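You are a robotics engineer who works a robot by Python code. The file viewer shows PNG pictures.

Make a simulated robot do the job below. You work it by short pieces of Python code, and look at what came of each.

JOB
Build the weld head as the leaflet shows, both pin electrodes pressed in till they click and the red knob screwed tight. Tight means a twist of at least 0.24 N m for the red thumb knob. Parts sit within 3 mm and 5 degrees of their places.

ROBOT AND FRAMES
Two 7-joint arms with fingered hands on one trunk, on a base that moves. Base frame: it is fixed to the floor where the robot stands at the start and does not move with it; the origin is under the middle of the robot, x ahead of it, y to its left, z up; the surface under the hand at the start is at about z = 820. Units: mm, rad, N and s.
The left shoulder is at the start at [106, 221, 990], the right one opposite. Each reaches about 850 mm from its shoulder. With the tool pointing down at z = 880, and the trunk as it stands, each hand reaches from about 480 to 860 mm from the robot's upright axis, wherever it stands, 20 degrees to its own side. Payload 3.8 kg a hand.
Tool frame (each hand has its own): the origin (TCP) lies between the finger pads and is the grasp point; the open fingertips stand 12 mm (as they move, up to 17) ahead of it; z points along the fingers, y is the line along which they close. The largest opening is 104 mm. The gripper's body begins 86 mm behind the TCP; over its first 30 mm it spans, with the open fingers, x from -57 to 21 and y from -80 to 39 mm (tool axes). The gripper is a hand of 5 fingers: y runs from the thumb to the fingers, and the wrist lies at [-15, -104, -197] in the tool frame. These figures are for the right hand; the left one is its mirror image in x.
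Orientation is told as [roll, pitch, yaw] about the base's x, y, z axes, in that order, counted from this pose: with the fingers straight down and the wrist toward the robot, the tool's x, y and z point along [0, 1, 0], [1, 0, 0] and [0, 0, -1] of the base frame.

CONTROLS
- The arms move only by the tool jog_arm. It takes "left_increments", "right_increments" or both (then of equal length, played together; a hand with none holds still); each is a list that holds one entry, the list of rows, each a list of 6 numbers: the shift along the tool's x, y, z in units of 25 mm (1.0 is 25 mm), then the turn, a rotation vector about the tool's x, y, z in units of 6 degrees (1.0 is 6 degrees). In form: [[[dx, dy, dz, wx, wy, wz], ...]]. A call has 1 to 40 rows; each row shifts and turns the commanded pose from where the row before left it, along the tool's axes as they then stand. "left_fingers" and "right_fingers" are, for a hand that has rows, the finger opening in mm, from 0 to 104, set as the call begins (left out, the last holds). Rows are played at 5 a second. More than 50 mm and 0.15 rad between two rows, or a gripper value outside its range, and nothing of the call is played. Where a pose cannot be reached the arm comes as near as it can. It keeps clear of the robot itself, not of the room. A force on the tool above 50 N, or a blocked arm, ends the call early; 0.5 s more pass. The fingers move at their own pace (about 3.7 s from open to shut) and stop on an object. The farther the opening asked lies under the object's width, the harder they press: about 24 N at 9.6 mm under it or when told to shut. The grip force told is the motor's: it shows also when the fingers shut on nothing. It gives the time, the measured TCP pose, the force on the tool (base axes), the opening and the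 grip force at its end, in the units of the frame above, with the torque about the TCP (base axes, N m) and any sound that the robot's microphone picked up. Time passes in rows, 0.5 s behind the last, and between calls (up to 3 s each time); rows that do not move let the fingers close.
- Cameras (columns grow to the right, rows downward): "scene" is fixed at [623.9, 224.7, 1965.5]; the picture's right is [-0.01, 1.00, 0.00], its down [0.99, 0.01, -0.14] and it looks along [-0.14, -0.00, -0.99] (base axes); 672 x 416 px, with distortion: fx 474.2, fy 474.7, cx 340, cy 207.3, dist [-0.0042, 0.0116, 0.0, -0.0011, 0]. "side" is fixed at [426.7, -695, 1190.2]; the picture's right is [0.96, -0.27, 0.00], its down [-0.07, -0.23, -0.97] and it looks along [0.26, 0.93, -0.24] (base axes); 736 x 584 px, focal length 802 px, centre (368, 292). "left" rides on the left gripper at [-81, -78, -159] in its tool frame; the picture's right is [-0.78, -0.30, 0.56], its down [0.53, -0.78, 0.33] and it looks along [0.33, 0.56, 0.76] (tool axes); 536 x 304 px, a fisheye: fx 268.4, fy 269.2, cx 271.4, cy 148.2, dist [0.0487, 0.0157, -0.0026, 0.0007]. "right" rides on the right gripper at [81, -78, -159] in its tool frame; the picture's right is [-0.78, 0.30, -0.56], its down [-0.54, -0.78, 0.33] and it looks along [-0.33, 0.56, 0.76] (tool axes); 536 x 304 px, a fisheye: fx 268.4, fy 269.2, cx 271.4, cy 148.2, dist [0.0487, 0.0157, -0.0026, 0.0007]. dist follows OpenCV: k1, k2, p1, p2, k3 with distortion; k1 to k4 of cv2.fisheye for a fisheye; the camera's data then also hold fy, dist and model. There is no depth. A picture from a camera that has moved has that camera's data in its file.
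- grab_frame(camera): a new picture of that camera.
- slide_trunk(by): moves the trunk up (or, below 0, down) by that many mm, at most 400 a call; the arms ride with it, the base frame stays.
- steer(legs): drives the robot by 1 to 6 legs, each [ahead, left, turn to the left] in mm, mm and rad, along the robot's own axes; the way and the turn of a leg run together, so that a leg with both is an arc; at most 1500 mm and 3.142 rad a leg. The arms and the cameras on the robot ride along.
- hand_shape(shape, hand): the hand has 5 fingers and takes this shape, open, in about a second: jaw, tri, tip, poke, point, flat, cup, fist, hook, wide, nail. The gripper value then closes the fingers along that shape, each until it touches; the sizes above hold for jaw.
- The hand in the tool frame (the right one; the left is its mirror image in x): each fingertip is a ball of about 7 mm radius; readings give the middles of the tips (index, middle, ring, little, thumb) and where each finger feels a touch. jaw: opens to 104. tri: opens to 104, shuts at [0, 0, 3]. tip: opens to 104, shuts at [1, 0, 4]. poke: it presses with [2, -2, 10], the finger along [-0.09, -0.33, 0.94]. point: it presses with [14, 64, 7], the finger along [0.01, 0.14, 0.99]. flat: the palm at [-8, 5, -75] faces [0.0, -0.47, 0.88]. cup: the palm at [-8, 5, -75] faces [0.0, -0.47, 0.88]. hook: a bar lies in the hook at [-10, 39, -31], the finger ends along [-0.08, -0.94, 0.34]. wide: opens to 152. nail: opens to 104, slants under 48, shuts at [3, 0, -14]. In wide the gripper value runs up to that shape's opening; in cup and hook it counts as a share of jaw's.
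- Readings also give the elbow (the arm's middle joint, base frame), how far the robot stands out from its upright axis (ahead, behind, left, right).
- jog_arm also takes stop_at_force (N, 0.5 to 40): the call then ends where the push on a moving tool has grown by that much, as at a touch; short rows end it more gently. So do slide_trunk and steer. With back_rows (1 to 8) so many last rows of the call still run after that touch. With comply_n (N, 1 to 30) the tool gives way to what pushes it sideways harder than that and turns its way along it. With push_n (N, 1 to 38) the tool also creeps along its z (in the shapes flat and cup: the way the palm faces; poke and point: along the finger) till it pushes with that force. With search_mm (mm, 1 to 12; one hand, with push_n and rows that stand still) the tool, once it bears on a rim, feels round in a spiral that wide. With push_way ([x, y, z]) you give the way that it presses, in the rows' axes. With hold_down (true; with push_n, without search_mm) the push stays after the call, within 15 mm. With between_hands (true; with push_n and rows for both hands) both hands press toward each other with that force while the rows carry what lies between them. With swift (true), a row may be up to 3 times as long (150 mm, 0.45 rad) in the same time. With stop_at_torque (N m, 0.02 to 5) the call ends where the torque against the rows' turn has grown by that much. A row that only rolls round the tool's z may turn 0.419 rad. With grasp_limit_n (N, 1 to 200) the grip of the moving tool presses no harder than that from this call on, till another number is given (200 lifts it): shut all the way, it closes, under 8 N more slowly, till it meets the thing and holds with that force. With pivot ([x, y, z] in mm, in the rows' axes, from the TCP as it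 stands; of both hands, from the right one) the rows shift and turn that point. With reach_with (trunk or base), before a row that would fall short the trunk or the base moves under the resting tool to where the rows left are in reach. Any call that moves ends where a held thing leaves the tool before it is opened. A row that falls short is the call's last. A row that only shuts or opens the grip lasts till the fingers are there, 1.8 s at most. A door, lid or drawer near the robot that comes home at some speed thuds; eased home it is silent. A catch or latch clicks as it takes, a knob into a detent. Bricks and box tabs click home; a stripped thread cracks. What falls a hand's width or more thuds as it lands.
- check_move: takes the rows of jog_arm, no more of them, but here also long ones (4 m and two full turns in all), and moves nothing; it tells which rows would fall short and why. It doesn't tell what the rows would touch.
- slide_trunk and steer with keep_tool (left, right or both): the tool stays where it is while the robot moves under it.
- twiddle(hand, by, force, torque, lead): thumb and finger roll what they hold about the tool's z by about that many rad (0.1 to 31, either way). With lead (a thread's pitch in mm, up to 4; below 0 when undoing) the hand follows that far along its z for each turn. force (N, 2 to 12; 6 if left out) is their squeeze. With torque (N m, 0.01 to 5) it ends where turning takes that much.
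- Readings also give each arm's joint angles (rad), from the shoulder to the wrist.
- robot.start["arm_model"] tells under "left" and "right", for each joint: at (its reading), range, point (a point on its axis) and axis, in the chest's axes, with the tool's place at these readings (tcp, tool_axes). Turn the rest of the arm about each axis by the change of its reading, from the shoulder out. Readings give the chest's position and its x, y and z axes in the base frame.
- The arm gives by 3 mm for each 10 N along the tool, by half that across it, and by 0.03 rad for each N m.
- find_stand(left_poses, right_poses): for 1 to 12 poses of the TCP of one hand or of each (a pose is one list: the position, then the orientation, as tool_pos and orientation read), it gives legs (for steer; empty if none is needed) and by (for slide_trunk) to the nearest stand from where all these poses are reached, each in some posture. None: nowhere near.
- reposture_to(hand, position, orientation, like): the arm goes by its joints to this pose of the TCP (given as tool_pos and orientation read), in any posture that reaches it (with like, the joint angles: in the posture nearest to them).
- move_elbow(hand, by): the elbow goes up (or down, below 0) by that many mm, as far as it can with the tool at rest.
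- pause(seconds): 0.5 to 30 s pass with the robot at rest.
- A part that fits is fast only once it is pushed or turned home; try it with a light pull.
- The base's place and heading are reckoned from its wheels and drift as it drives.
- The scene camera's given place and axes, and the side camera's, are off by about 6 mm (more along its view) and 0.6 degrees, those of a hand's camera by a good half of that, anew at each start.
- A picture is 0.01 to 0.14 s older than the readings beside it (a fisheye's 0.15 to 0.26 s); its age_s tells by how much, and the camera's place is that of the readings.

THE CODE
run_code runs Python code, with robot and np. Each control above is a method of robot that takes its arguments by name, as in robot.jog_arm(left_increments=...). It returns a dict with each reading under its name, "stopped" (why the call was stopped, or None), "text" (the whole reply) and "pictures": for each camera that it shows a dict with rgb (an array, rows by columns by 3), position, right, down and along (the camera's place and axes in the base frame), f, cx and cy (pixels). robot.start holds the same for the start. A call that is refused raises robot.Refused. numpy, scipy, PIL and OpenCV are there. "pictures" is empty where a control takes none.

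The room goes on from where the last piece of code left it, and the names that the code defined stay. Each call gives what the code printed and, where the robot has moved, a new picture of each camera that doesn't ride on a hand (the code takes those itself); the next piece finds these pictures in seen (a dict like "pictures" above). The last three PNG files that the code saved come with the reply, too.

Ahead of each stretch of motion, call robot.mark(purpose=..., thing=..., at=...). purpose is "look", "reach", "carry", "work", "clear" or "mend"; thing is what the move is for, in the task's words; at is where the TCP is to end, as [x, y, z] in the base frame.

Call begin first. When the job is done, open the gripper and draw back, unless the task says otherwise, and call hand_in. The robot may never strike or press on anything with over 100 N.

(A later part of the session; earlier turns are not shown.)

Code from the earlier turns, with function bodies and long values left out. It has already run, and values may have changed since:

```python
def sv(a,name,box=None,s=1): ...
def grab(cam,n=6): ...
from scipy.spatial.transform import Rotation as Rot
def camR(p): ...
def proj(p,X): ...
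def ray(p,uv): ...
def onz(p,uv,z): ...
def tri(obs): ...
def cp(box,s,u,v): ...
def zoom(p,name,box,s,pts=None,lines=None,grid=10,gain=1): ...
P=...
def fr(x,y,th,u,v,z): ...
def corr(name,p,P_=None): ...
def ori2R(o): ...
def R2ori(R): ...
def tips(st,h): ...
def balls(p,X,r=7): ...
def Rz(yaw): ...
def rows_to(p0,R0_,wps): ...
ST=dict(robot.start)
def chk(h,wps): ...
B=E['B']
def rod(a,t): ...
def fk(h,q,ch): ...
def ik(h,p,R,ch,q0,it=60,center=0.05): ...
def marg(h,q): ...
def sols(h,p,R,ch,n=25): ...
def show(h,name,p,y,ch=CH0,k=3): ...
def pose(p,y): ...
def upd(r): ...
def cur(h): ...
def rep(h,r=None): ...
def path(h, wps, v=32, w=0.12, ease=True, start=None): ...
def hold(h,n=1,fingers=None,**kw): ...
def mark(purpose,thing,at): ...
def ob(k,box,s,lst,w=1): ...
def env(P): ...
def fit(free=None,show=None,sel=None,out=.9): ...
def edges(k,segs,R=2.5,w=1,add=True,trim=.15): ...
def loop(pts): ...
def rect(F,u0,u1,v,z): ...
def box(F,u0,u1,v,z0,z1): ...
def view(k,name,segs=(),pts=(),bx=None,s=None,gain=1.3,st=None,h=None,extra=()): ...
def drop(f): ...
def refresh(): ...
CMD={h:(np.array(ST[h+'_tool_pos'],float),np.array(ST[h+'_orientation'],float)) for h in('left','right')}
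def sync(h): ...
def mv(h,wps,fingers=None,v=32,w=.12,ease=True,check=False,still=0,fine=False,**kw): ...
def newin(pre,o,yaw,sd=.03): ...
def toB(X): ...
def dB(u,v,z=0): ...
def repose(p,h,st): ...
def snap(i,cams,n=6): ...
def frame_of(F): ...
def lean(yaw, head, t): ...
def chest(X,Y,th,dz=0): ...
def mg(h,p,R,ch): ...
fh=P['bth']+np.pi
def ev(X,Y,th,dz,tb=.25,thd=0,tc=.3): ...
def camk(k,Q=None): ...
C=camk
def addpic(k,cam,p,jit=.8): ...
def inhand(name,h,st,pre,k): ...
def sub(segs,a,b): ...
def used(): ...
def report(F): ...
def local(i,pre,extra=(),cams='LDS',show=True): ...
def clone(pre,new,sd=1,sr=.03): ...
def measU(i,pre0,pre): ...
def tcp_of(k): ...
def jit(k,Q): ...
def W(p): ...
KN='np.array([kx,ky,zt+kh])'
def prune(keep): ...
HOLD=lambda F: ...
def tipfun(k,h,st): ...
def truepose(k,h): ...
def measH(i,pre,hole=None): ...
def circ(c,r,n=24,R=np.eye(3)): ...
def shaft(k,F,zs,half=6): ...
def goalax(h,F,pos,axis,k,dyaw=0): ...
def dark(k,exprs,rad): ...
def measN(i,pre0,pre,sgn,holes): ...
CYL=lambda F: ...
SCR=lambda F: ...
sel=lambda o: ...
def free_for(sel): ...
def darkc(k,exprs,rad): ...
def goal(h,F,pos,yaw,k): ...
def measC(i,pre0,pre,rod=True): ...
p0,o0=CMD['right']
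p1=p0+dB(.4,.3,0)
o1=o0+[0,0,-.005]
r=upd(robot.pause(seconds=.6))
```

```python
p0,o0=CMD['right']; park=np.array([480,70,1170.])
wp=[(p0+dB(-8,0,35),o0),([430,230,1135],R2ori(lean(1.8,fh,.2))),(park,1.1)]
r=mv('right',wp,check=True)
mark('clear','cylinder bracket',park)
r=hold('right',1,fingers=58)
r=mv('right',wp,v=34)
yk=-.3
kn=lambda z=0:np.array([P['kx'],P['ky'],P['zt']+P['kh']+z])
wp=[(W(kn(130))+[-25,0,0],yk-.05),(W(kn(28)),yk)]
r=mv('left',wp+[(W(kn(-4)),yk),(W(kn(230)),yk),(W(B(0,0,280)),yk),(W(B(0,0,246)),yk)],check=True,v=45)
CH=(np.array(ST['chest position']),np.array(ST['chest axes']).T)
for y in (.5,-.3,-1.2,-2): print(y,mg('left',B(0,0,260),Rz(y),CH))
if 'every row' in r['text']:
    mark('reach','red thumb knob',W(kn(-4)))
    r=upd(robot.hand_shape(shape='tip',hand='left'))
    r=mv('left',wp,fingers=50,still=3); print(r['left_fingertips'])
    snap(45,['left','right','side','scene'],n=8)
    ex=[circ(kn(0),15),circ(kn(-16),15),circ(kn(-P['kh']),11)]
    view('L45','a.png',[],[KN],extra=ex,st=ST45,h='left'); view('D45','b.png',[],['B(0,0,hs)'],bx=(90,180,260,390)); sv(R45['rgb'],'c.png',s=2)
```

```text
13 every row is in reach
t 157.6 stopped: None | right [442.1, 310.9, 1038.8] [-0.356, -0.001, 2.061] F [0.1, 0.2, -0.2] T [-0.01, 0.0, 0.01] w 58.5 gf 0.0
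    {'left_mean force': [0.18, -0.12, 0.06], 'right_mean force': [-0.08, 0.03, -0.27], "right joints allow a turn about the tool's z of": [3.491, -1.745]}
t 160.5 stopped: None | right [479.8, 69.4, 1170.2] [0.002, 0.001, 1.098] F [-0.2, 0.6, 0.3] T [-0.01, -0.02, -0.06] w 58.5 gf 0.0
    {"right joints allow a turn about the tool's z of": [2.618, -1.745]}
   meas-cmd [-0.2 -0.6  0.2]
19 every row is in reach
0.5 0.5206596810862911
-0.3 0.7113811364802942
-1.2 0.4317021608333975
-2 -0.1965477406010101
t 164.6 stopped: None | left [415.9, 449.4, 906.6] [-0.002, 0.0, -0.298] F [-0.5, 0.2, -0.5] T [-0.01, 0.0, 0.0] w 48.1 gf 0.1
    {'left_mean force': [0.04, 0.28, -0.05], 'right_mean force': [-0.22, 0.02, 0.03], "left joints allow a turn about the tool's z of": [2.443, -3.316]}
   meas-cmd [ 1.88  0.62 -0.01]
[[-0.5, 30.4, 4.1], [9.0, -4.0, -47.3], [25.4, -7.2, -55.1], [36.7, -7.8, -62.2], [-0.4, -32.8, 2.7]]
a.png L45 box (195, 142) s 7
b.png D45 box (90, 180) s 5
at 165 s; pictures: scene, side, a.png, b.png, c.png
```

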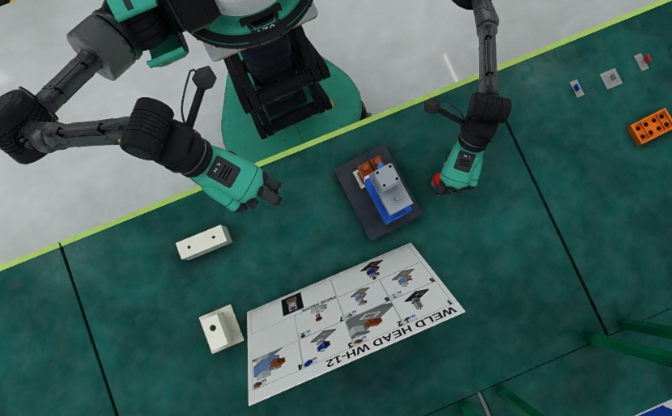

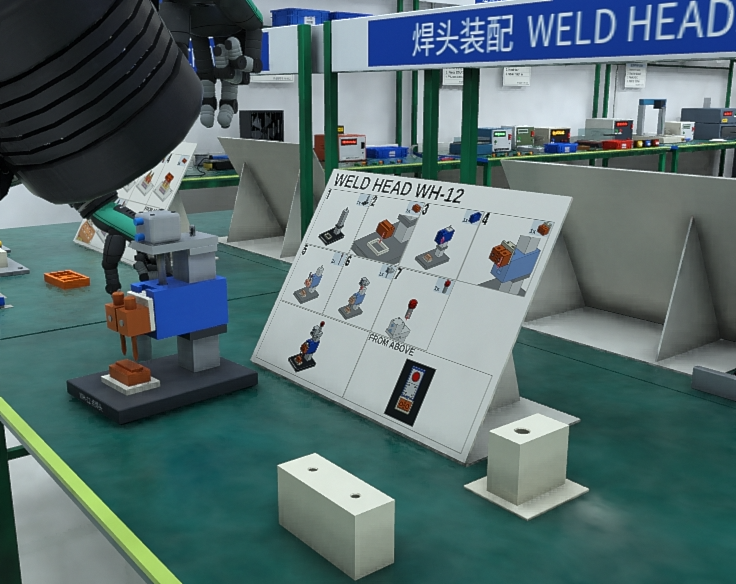

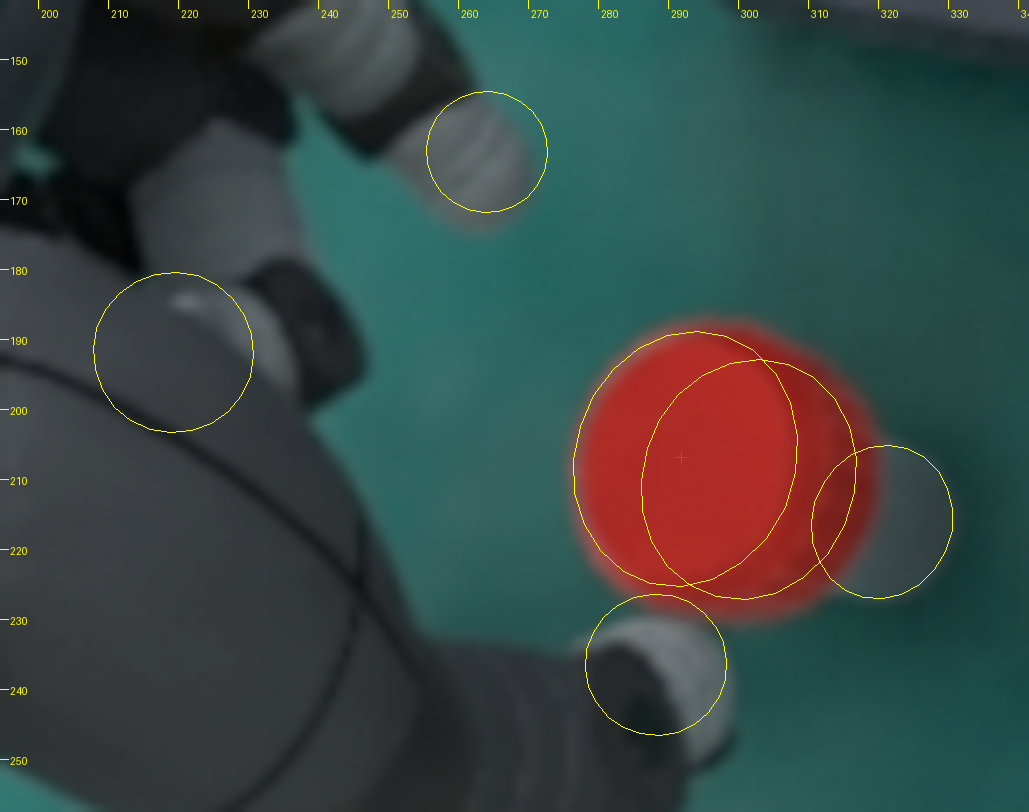

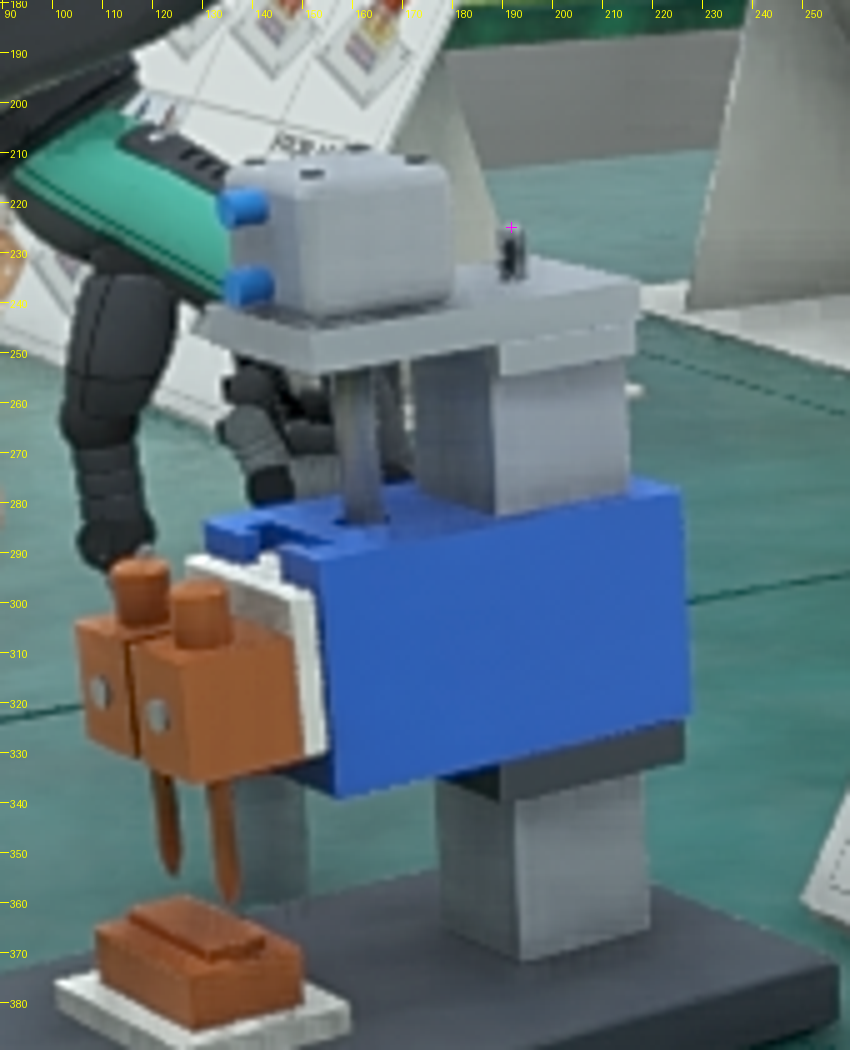

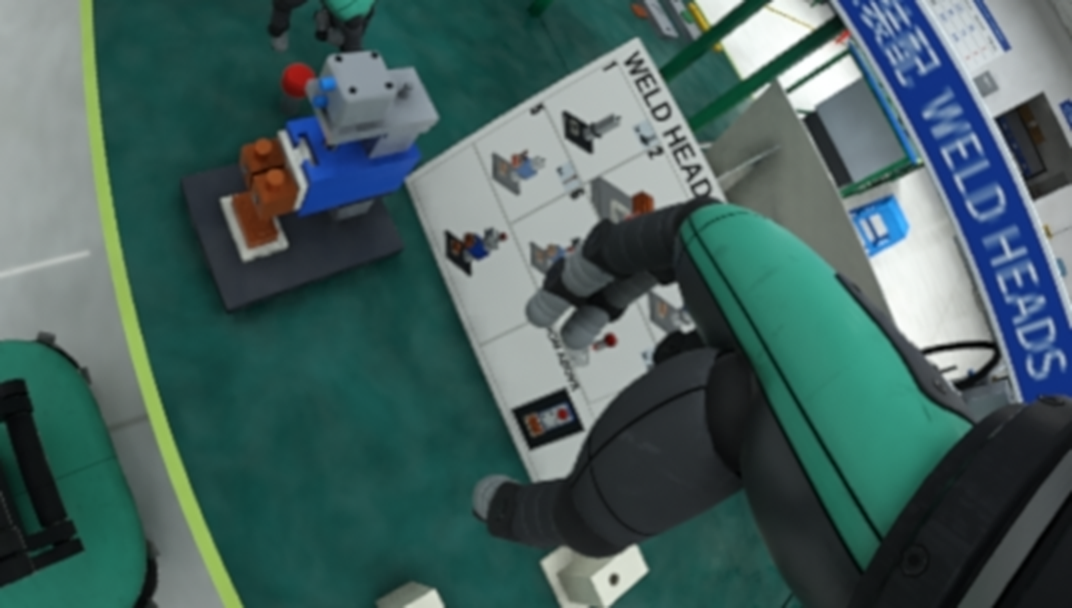

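```python
print(CMD); print(yk, kn(0), W(kn(0)))
print({k:(v if not isinstance(v,dict) else '...') for k,v in ST.items() if k!='text'})
```

```text
{'left': (array([414.02, 448.78, 906.61]), array([ 0. ,  0. , -0.3])), 'right': (array([ 480.,   70., 1170.]), array([0. , 0. , 1.1]))}
-0.3 [411.93 451.02 878.61] [414.02 448.78 878.61]
{'stopped': None, 'time_s': 164.6, 'left_tool_pos': [415.9, 449.4, 906.6], 'left_orientation': [-0.002, 0.0, -0.298], 'left_wrist_force': [-0.5, 0.2, -0.5], 'left_wrist_torque': [-0.01, 0.0, 0.0], 'left_grip_width': 48.1, 'left_gripper_force': 0.1, 'left_shape': 'tip', 'left_fingertips': [[-0.5, 30.4, 4.1], [9.0, -4.0, -47.3], [25.4, -7.2, -55.1], [36.7, -7.8, -62.2], [-0.4, -32.8, 2.7]], 'left_joint angles': [1.075, 0.969, -0.721, 1.728, 1.36, -1.241, -0.192], 'left_elbow': [3.0, 501.1, 1016.1], 'right_tool_pos': [479.8, 69.8, 1170.2], 'right_orientation': [0.0, 0.0, 1.097], 'right_wrist_force': [0.7, -0.6, 0.0], 'right_wrist_torque': [0.01, -0.01, 0.03], 'right_grip_width': 58.5, 'right_gripper_force': 0.1, 'right_shape': 'tri', 'right_fingertips': [[8.0, 36.6, 4.4], [-8.5, 36.6, 4.6], [-24.7, -6.6, -56.4], [-35.5, -7.6, -62.5], [-0.1, -37.4, 3.7]], 'right_joint angles': [2.224, 0.991, -1.346, 1.876, 1.824, -1.452, 0.339], 'right_elbow': [394.6, -308.3, 1202.1], 'trunk travel left (down, up)': [-194.0, 262.0], 'robot x, y, heading': [0.6, 0.6, 0.446], 'stands out': [627.0, 365.0, 529.0, 521.0], 'chest position': [20.2, 9.6, 1120.9], 'chest axes': [[0.8884, 0.4224, -0.1801], [-0.4294, 0.9031, 0.0], [0.1626, 0.0773, 0.9837]], 'pictures': '...', 'arm_model': '...', "left joints allow a turn about the tool's z of": [2.443, -3.316], 'left_mean force': [0.04, 0.28, -0.05], 'left_touch': [[-6.1, 27.9, 4.3], [10.0, 28.5, 3.7], [27.5, 28.4, -0.5],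 None, [-0.1, -29.8, 3.3]], 'right_mean force': [-0.22, 0.02, 0.03], 'stopped in row 8 (left hand)': "the force on the tool changed by as much as was asked; the commanded pose now lies on the row's line, as far along as the tool got", 'stopped in row 6 (left hand)': "the force on the tool changed by as much as was asked; the commanded pose now lies on the row's line, as far along as the tool got", "right joints allow a turn about the tool's z of": [2.618, -1.745], 'right_touch': [[8.2, 20.8, 4.3], [-8.7, 20.2, 4.2], None, None, [1.3, -21.5, 2.2]], 'stopped in row 7 (right hand)': "the force on the tool changed by as much as was asked; the commanded pose now lies on the row's line, as far along as the tool got", 'stopped in row 19 (right hand)': "the force on the tool changed by as much as was asked; the commanded pose now lies on the row's line, as far along as the tool got", 'heard': 'snap', 'stopped in row 6 (right hand)': "the force on the tool changed by as much as was asked; the commanded pose now lies on the row's line, as far along as the tool got", 'stopped in row 16 (right hand)': "the force on the tool changed by as much as was asked; the commanded pose now lies on the row's line, as far along as the tool got"}
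at 165 s; pictures: none, as the robot has not moved
```

```python
from PIL import Image
for k in ['L45','D45','R45']:
    im=globals()[k]['rgb']; im=np.clip(np.array(im,float)*1.2,0,255).astype(np.uint8)
    Image.fromarray(im).resize((im.shape[1]*2,im.shape[0]*2),Image.BICUBIC).save(k+'.png')
print({k:round(v,2) for k,v in P.items() if k.startswith('k')})
```

```text
{'kw': np.float64(27.59), 'kx': np.float64(411.93), 'ky': np.float64(451.02), 'kh': np.float64(57.67)}
at 165 s; pictures: L45.png, D45.png, R45.png
```

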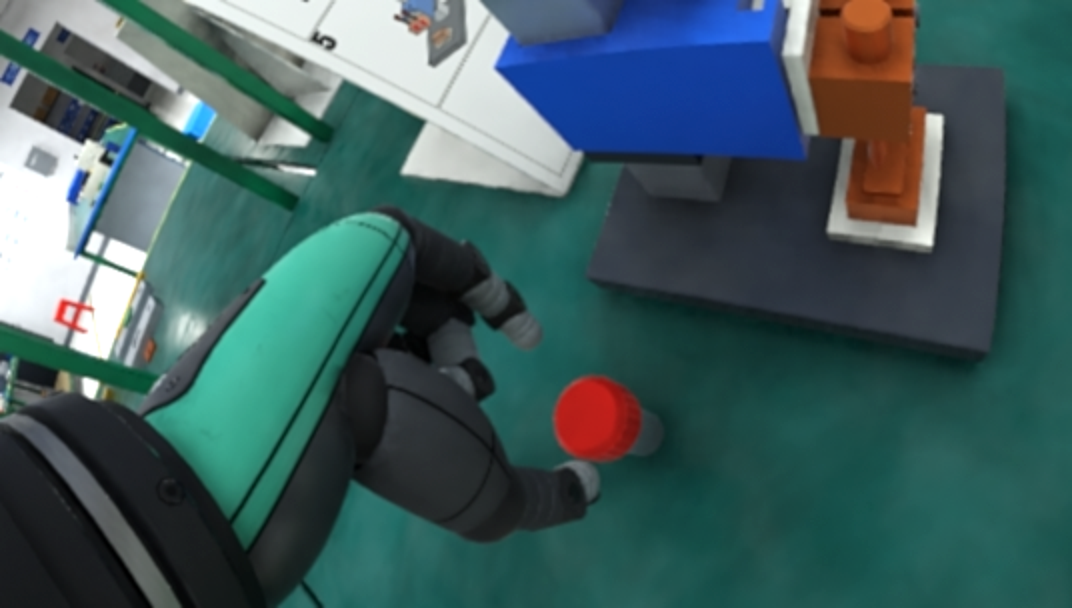

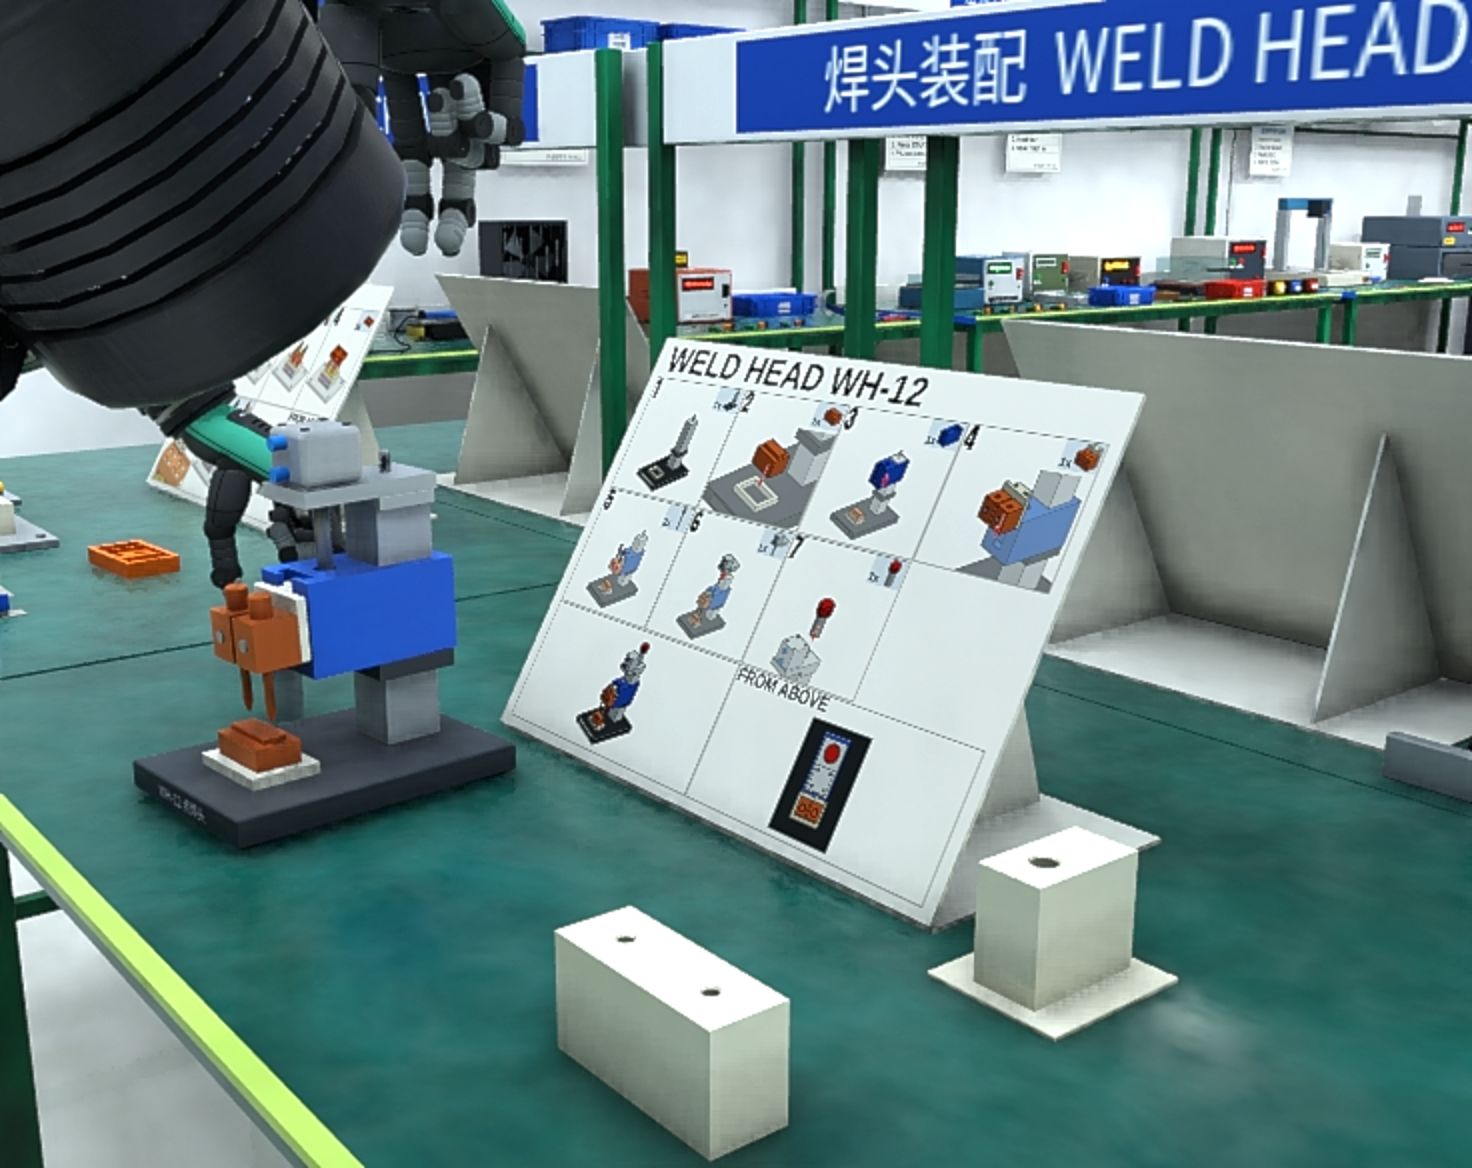

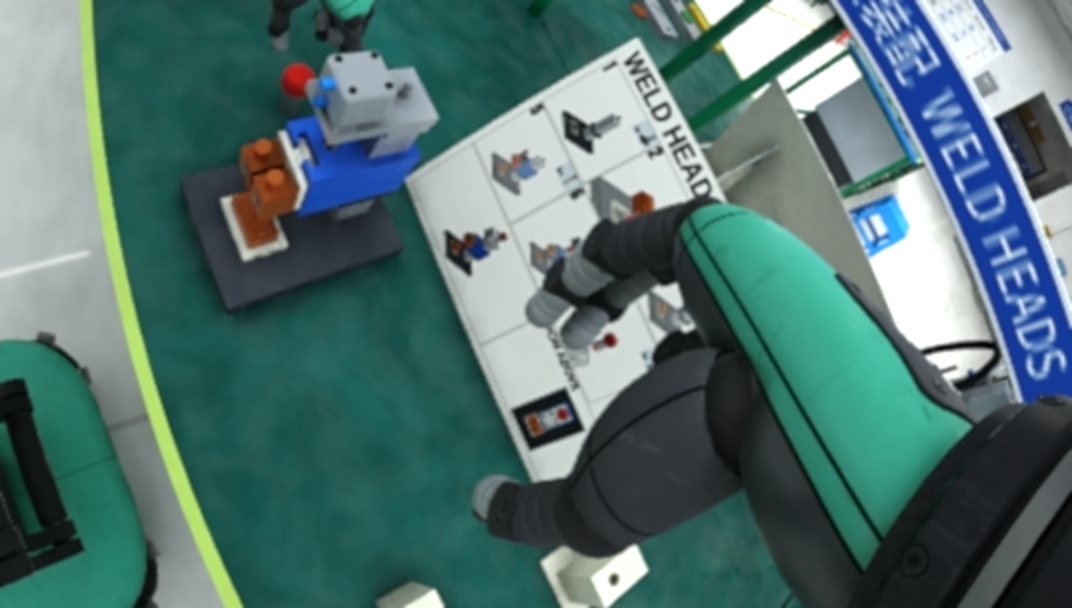

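```python
ty=np.array([np.cos(yk),np.sin(yk),0]); gk=W(kn(-5))+0.6*ty
mark('reach','red thumb knob',gk)
r=mv('left',[(gk,yk)],v=10,still=2)
snap(46,['left','right'],n=8)
view('L46','a.png',extra=[circ(kn(0),17),circ(kn(-17),17),circ(kn(-P['kh']),11)],st=ST46,h='left')
view('R46','b.png',extra=[circ(kn(0),17),circ(kn(-17),17),circ(kn(-P['kh']),11)],st=ST46,h='left')
```

```text
t 166.1 stopped: None | left [415.2, 448.3, 873.2] [-0.002, 0.0, -0.298] F [0.2, 0.1, 0.1] T [-0.01, 0.0, 0.0] w 48.1 gf 0.1
    {'left_mean force': [0.16, 0.19, 0.21], 'right_mean force': [0.26, 0.09, -0.39], "left joints allow a turn about the tool's z of": [2.618, -3.142]}
   meas-cmd [ 0.61 -0.3  -0.41]
a.png L46 box (195, 142) s 8
b.png R46 box (121, 6) s 12
at 166 s; pictures: scene, side, a.png, b.png
```

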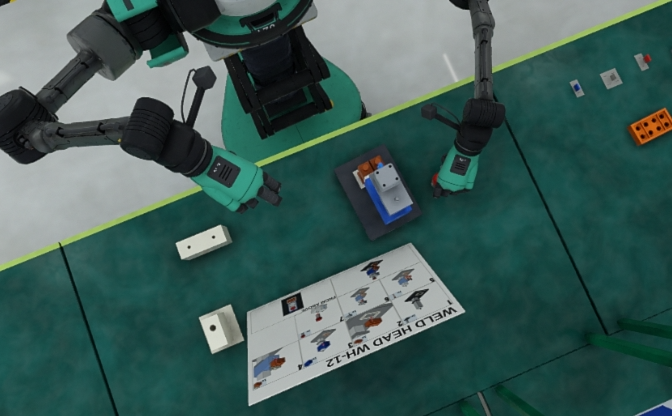

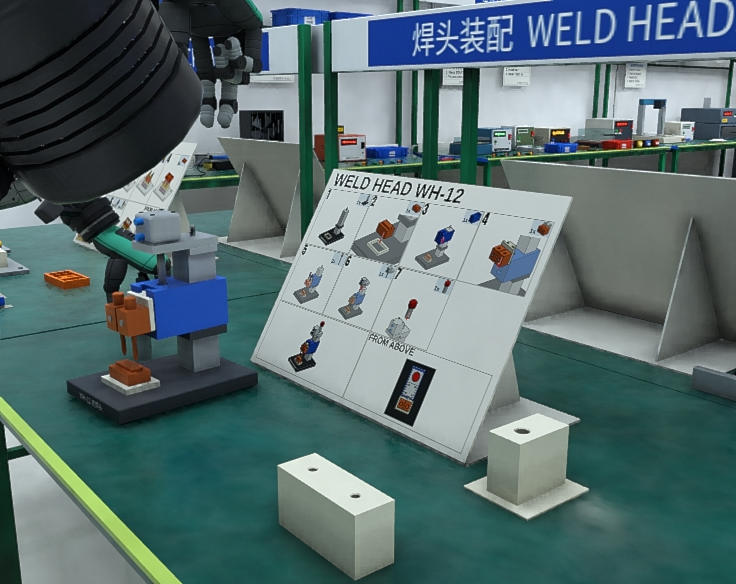

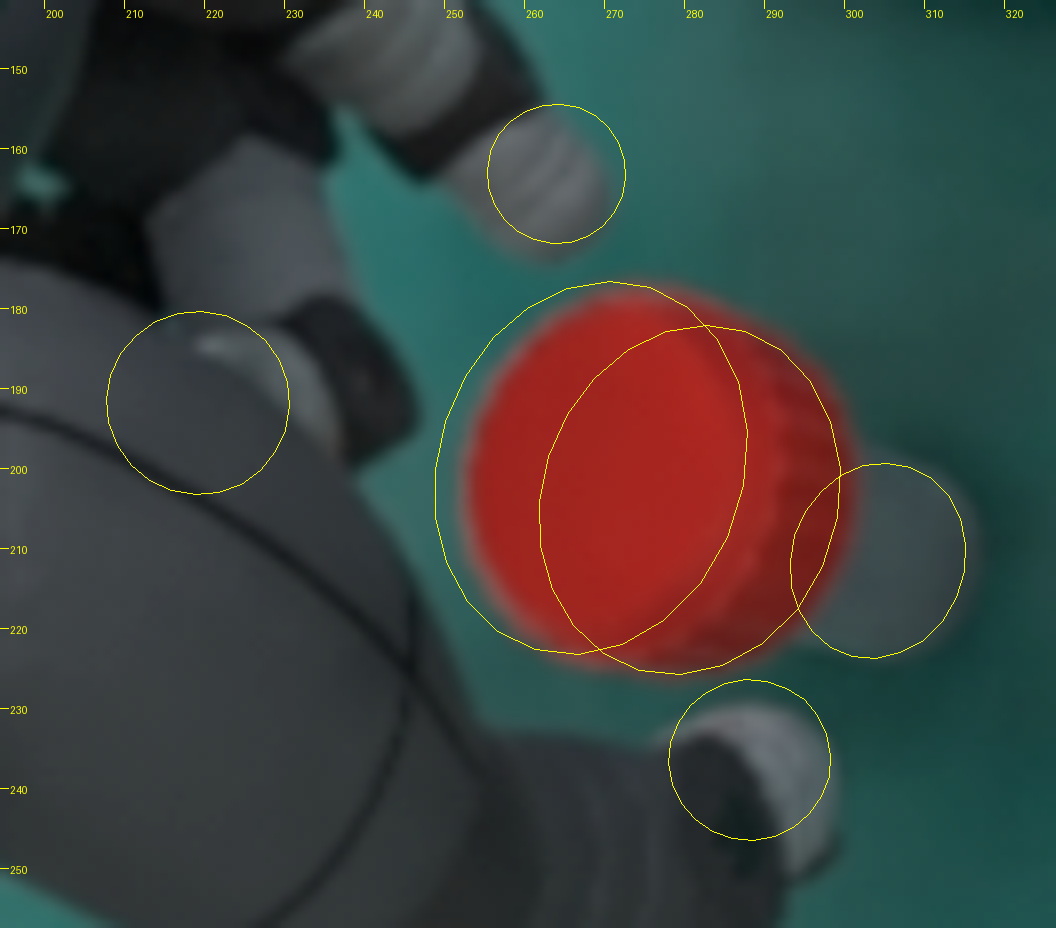

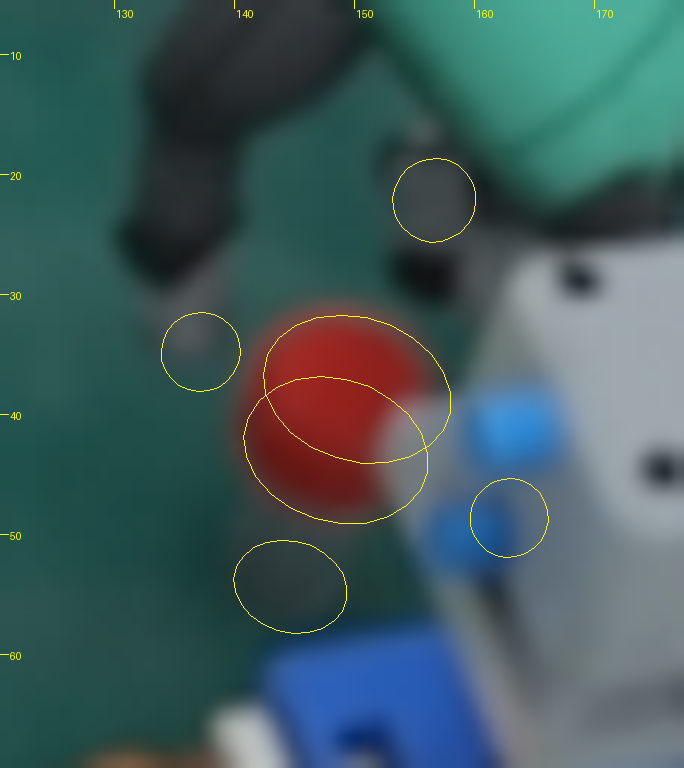

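```python
import cv2
from scipy.optimize import least_squares
from scipy.spatial import ConvexHull
from scipy.ndimage import map_coordinates
def hullpts(c,circs):
    uv=np.vstack([proj(c,x) for x in circs]); return uv[ConvexHull(uv).vertices]
def sdist(poly,pts):
    a=poly;b=np.roll(poly,-1,0);d=b-a;n=np.c_[d[:,1],-d[:,0]];n/=np.linalg.norm(n,axis=1)[:,None]
    return ((pts[:,None,:]-a[None])*n[None]).sum(2).max(1)
def circ2(c,r,n=90,M=np.eye(3)):
    t=np.linspace(0,2*np.pi,n,endpoint=False); return np.array(c)+r*np.c_[np.cos(t),np.sin(t),0*t]@M.T
def redout(k,c0,R=45,n=72):
    im=np.array(globals()[k]['rgb'],float); ch=im[...,0]-im[...,1]; out=[]
    for t in np.linspace(0,2*np.pi,n,endpoint=False):
        s=np.arange(3,R,.1); x=c0[0]+s*np.cos(t); y=c0[1]+s*np.sin(t); v=map_coordinates(ch,[y,x],order=1)
        i=np.argmax(v<15)
        if i<45 or i+30>=len(s): continue
        hi=v[i-40];lo=v[i+25];m=(hi+lo)/2; j=i-40+np.argmax(v[i-40:]<m); out.append([x[j],y[j]])
    return np.array(out)
O={k:redout(k,proj(C(k),np.array([kn(-8)]))[0]) for k in ['L45','L46']}
for k in O:
    c=C(k)
    def res(x):
        cc=np.array([x[0],x[1],0]); return sdist(hullpts(c,[circ2(cc+[0,0,P['zt']+x[2]],17),circ2(cc+[0,0,P['zt']+x[2]-x[3]],17)]),O[k])
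    s=least_squares(res,[P['kx'],P['ky'],P['kh'],17]); print(k,len(O[k]),s.x,np.std(s.fun))
    for kh in (56,58):
        s=least_squares(lambda x:sdist(hullpts(c,[circ2([x[0],x[1],P['zt']+kh],x[2]),circ2([x[0],x[1],P['zt']+kh-x[3]],x[2])]),O[k]),[P['kx'],P['ky'],17,17]); 
        st=globals()['ST'+k[1:]]
        print('  kh',kh,s.x,np.std(s.fun),'in tool',ori2R(st['left_orientation']).T@(W([s.x[0],s.x[1],P['zt']+kh])-st['left_tool_pos']))
```

```text
L45 72 [410.95 450.7   55.74  14.4 ] 0.1613185421149109
  kh 56 [410.82 450.62  16.98  14.38] 0.16131854211574734 in tool [-1.79 -2.56 29.67]
  kh 58 [409.79 450.03  16.8   14.23] 0.16131854211091373 in tool [-2.65 -3.37 27.67]
L46 72 [410.38 449.63  55.46  14.08] 0.20898747263288986
  kh 56 [410.05 449.44  16.94  14.03] 0.20898747264842896 in tool [-1.95 -2.61 -3.73]
  kh 58 [408.81 448.72  16.73  13.85] 0.20898747264707992 in tool [-3.   -3.59 -5.73]
at 166 s; pictures: none, as the robot has not moved
```

```python
def chout(k,c0,chf,angs,r0,r1):
    im=np.array(globals()[k]['rgb'],float); ch=chf(im); out=[]
    for t in angs:
        s=np.arange(r0,r1,.1); x=c0[0]+s*np.cos(t); y=c0[1]+s*np.sin(t); v=map_coordinates(ch,[y,x],order=1)
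        hi=v[:10].mean();lo=v[-10:].mean(); v=(v-lo)/(hi-lo); j=int(np.clip(np.clip(v,0,1).sum(),0,len(s)-1)); out.append([x[j],y[j]])
    return np.array(out)
for k in ['L45','L46']:
    c=C(k); c0=proj(c,[410.4,449.9,P['zt']])[0]; rr=11/np.linalg.norm(c['position']-[410.4,449.9,P['zt']])*268
    so=chout(k,c0,lambda im:im[...,0]/(im[...,1]+1),np.linspace(-1.3,1.7,25),rr-4,rr+6)
    def res(x):
        cc=np.array([x[0],x[1],P['zt']])
        return np.r_[sdist(hullpts(c,[circ2(cc+[0,0,x[2]],x[4]),circ2(cc+[0,0,x[2]-x[3]],x[4])]),O[k]), sdist(hullpts(c,[circ2(cc,x[5]),circ2(cc+[0,0,40],x[5])]),so)]
    s=least_squares(res,[410,450,56,14,17,11]); st=globals()['ST'+k[1:]]
    print(k,s.x,np.std(s.fun),'in tool',ori2R(st['left_orientation']).T@(W([s.x[0],s.x[1],P['zt']+s.x[2]])-st['left_tool_pos']))
    s=least_squares(lambda x:res(np.r_[x[:4],17,x[4]]),[410,450,56,14,11]); x=s.x
    print('  r17',s.x,np.std(s.fun),'in tool',ori2R(st['left_orientation']).T@(W([s.x[0],s.x[1],P['zt']+s.x[2]])-st['left_tool_pos']))
cc=np.array([x[0],x[1],P['zt']])
view('L46','a.png',extra=[circ(cc+[0,0,x[2]],17),circ(cc+[0,0,x[2]-x[3]],17),circ(cc,x[4])],gain=2)
```

```text
L45 [411.16 450.84  55.31  14.43  17.04  11.01] 0.14927758234668162 in tool [-1.48 -2.3  30.35]
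  r17 [411.1  450.81  55.48  14.56  10.96] 0.15016172952794718 in tool [-1.53 -2.34 30.18]
L46 [410.53 449.73  55.22  14.1   17.03  10.93] 0.1904205884462605 in tool [-1.54 -2.24 -2.96]
  r17 [410.49 449.71  55.31  14.17  10.9 ] 0.19080194161245007 in tool [-1.57 -2.27 -3.04]
a.png L46 box (240, 165) s 12
at 166 s; pictures: a.png
```

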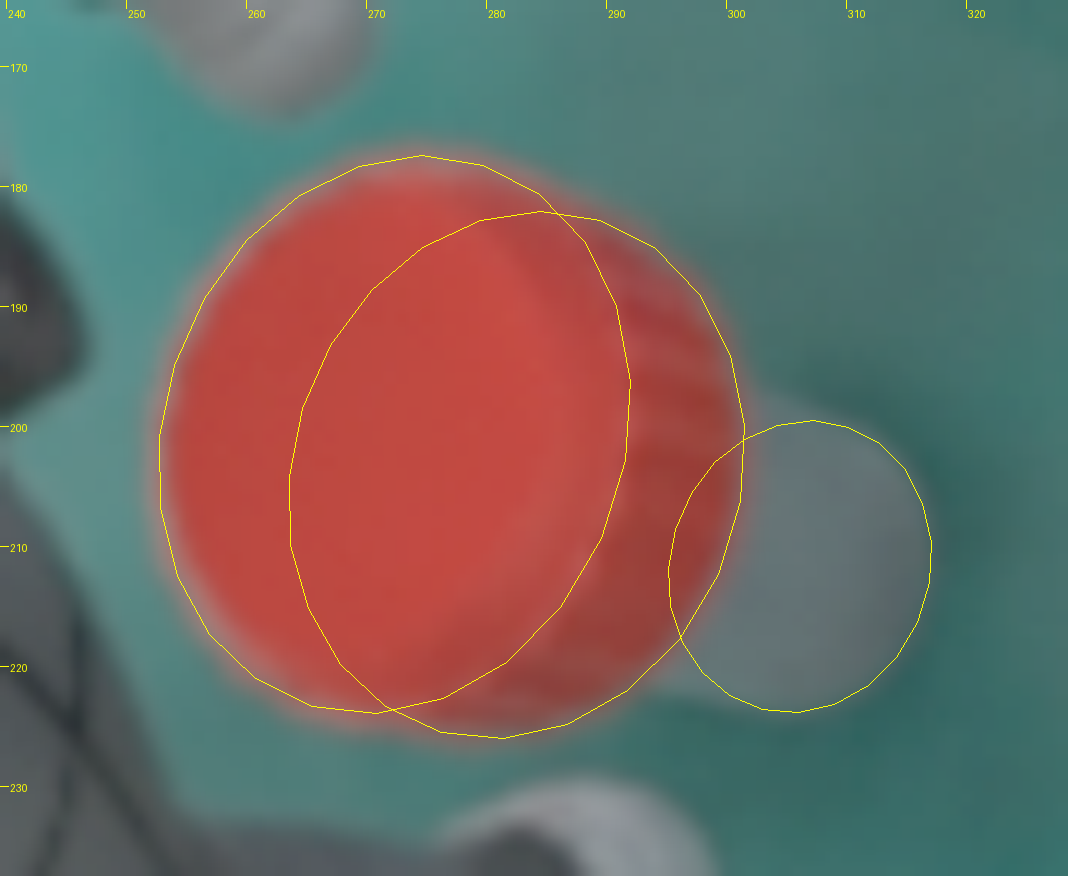

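```python
P.update(kx=410.7,ky=450.1,kh=55.3)
Rk=ori2R([0,0,yk]); gk2=CMD['left'][0]+Rk@np.array([-1.0,-1.0,0.3])
mark('reach','red thumb knob',gk2)
r=mv('left',[(gk2,yk)],v=10,fingers=0,grasp_limit_n=12,still=4)
print(r['left_fingertips'],r.get('left_touch'))
snap(47,['left'],n=8)
def knobfit(k,x0=None,stem=True,show=True):
    st=globals()['ST'+k[1:]]; c=C(k); j,Rj=jit(k,P); p=np.array(st['left_tool_pos'])+j; R=Rj@ori2R(st['left_orientation'])
    x0=np.array([-.5,-1.2,4,0,0.]) if x0 is None else np.array(x0)
    def geo(x):
        M=R@Rot.from_rotvec([x[3],x[4],0]).as_matrix(); o=p+R@x[:3]; a=M[:,2]
        return [circ2(o-7.1*a,17,M=M),circ2(o+7.1*a,17,M=M)],[circ2(o+48.2*a,10.93,M=M),circ2(o+8*a,10.93,M=M)],o+48.2*a,o
    ro=redout(k,proj(c,geo(x0)[3])[0])
    for it in range(2):
        b=geo(x0)[2]; rr=11/np.linalg.norm(c['position']-b)*268
        so=chout(k,proj(c,b)[0],lambda im:im[...,0]/(im[...,1]+1),np.linspace(-1.3,1.7,25),rr-4,rr+6)
        def res(x):
            g=geo(x); return np.r_[sdist(hullpts(c,g[0]),ro),sdist(hullpts(c,g[1]),so) if stem else (x[3:]-x0[3:])*1000]
        s=least_squares(res,x0,loss='soft_l1',f_scale=.3); x0=s.x
    g=geo(x0); print(k,'head centre in tool',x0[:3],'tilt',np.round(x0[3:],3),'foot in tool',R.T@(g[2]-p),'rms',np.std(s.fun))
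    if show: view(k,'a.png',extra=g[0]+g[1][:1],gain=2,st=st,h='left')
    return x0
xk=knobfit('L47')
```

```text
t 167.6 stopped: None | left [413.5, 448.0, 871.9] [-0.002, 0.002, -0.298] F [-0.2, -1.4, -0.3] T [0.03, 0.02, -0.03] w 28.3 gf 11.6
    {'left_mean force': [-0.19, 0.46, -0.05], 'left_touch': [[0.6, 15.8, 4.3], None, None, None, [0.1, -17.4, 3.2]], 'right_mean force': [0.21, -0.02, -0.11], "left joints allow a turn about the tool's z of": [2.618, -3.142]}
   meas-cmd [ 0.16  0.06 -1.41]
[[-0.4, 19.4, 3.8], [9.0, -2.6, -51.0], [24.6, -6.9, -58.9], [36.4, -7.7, -67.0], [-0.3, -21.7, 2.7]] [[0.6, 15.8, 4.3], None, None, None, [0.1, -17.4, 3.2]]
L47 head centre in tool [-0.98 -1.01  2.8 ] tilt [0.01 0.  ] foot in tool [-0.79 -1.4  51.  ] rms 1.8799084030926472
a.png L47 box (190, 153) s 8
at 168 s; pictures: scene, side, a.png
```

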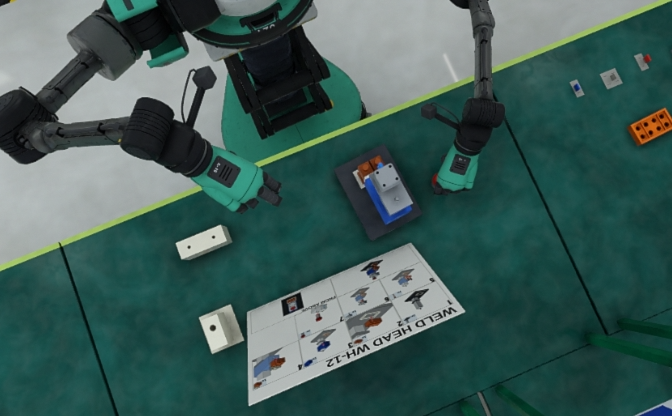

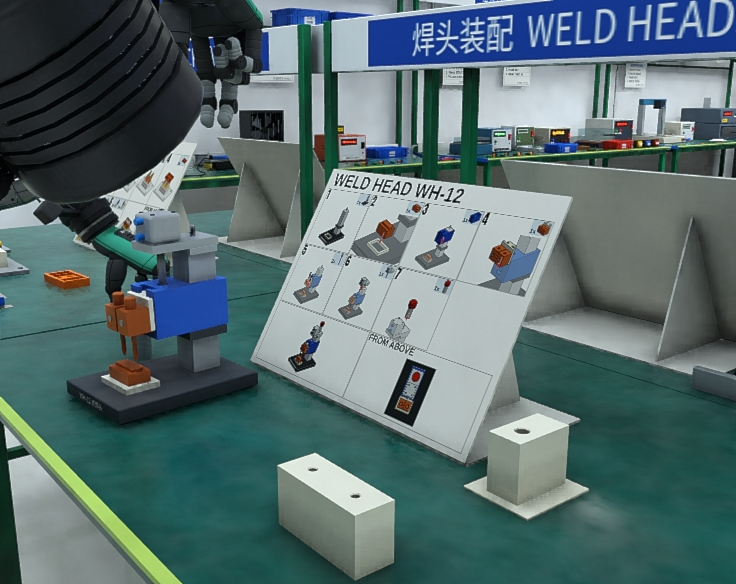

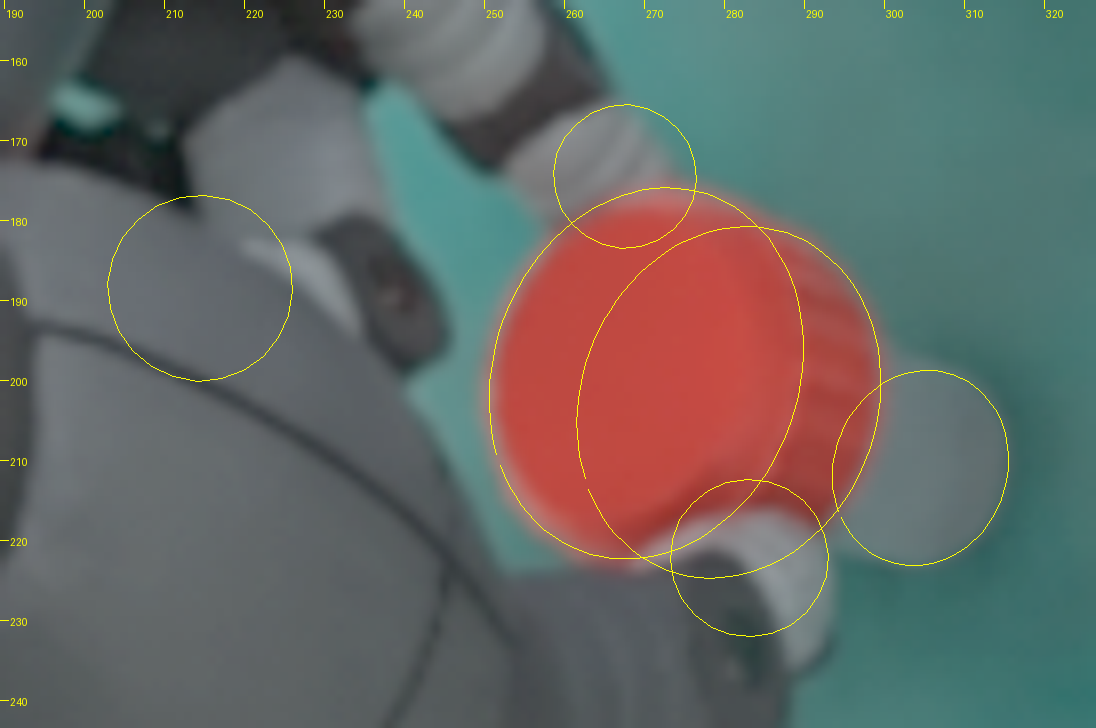

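```python
off=Rk@np.array([-0.8,-1.3,0])
hk_=W(B(0,0,P['hs']+51+8))-off
wps=[(gk2+[0,0,60],yk),(W(B(-5,122,190)),yk),(W(B(-2,70,278)),yk),(W(B(0,15,280))-off,yk),(hk_,yk)]
pl=path('left',[(np.array(p,float),np.array([0,0,o])) for p,o in wps],32,.12,True,start=CMD['left'])
print(np.round([toB(p[0]) for p in pl],0).tolist())
mv('left',wps,check=True)
assert all(toB(p[0])[1]>55 or toB(p[0])[2]>262 for p in pl)
mark('carry','red thumb knob',W(B(0,0,256)))
r=mv('left',wps,still=3)
snap(48,['left','right','side','scene'],n=8)
Image.fromarray(np.clip(np.array(L48['rgb'],float)*1.2,0,255).astype(np.uint8)).resize((1072,608),Image.BICUBIC).save('c.png')
view('L48','a.png',extra=[circ(B(0,0,P['hs']+8),11),circ(B(0,0,P['hs']),3),circ(B(0,0,194),3),circ(B(0,0,P['hs']+63.3),17)],gain=1.4)
view('D48','b.png',extra=[circ(B(0,0,P['hs']+8),11),circ(B(0,0,P['hs']),3),circ(B(0,0,194),3),circ(B(0,0,P['hs']+63.3),17)],gain=1.4)
```

```text
[[-5.0, 134.0, 65.0], [-5.0, 134.0, 89.0], [-5.0, 134.0, 120.0], [-5.0, 129.0, 151.0], [-5.0, 122.0, 181.0], [-4.0, 113.0, 210.0], [-3.0, 101.0, 239.0], [-3.0, 86.0, 265.0], [-1.0, 59.0, 279.0], [1.0, 29.0, 280.0], [2.0, 5.0, 277.0], [2.0, -3.0, 268.0]]
12 every row is in reach
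t 170.7 stopped: None | left [485.4, 329.8, 1087.1] [-0.001, -0.002, -0.298] F [0.2, -0.8, -1.1] T [0.01, -0.02, 0.0] w 28.2 gf 11.8
    {'left_mean force': [0.33, -0.29, -0.95], 'left_touch': [[-0.2, 16.6, 4.3], None, None, None, [1.0, -16.6, 2.4]], 'right_mean force': [0.07, 0.12, 0.24], "left joints allow a turn about the tool's z of": [1.396, -2.443]}
   meas-cmd [ 0.89 -0.66 -1.38]
a.png L48 box (237, 165) s 11
b.png D48 box (163, 161) s 12
at 171 s; pictures: scene, side, c.png, a.png, b.png
```

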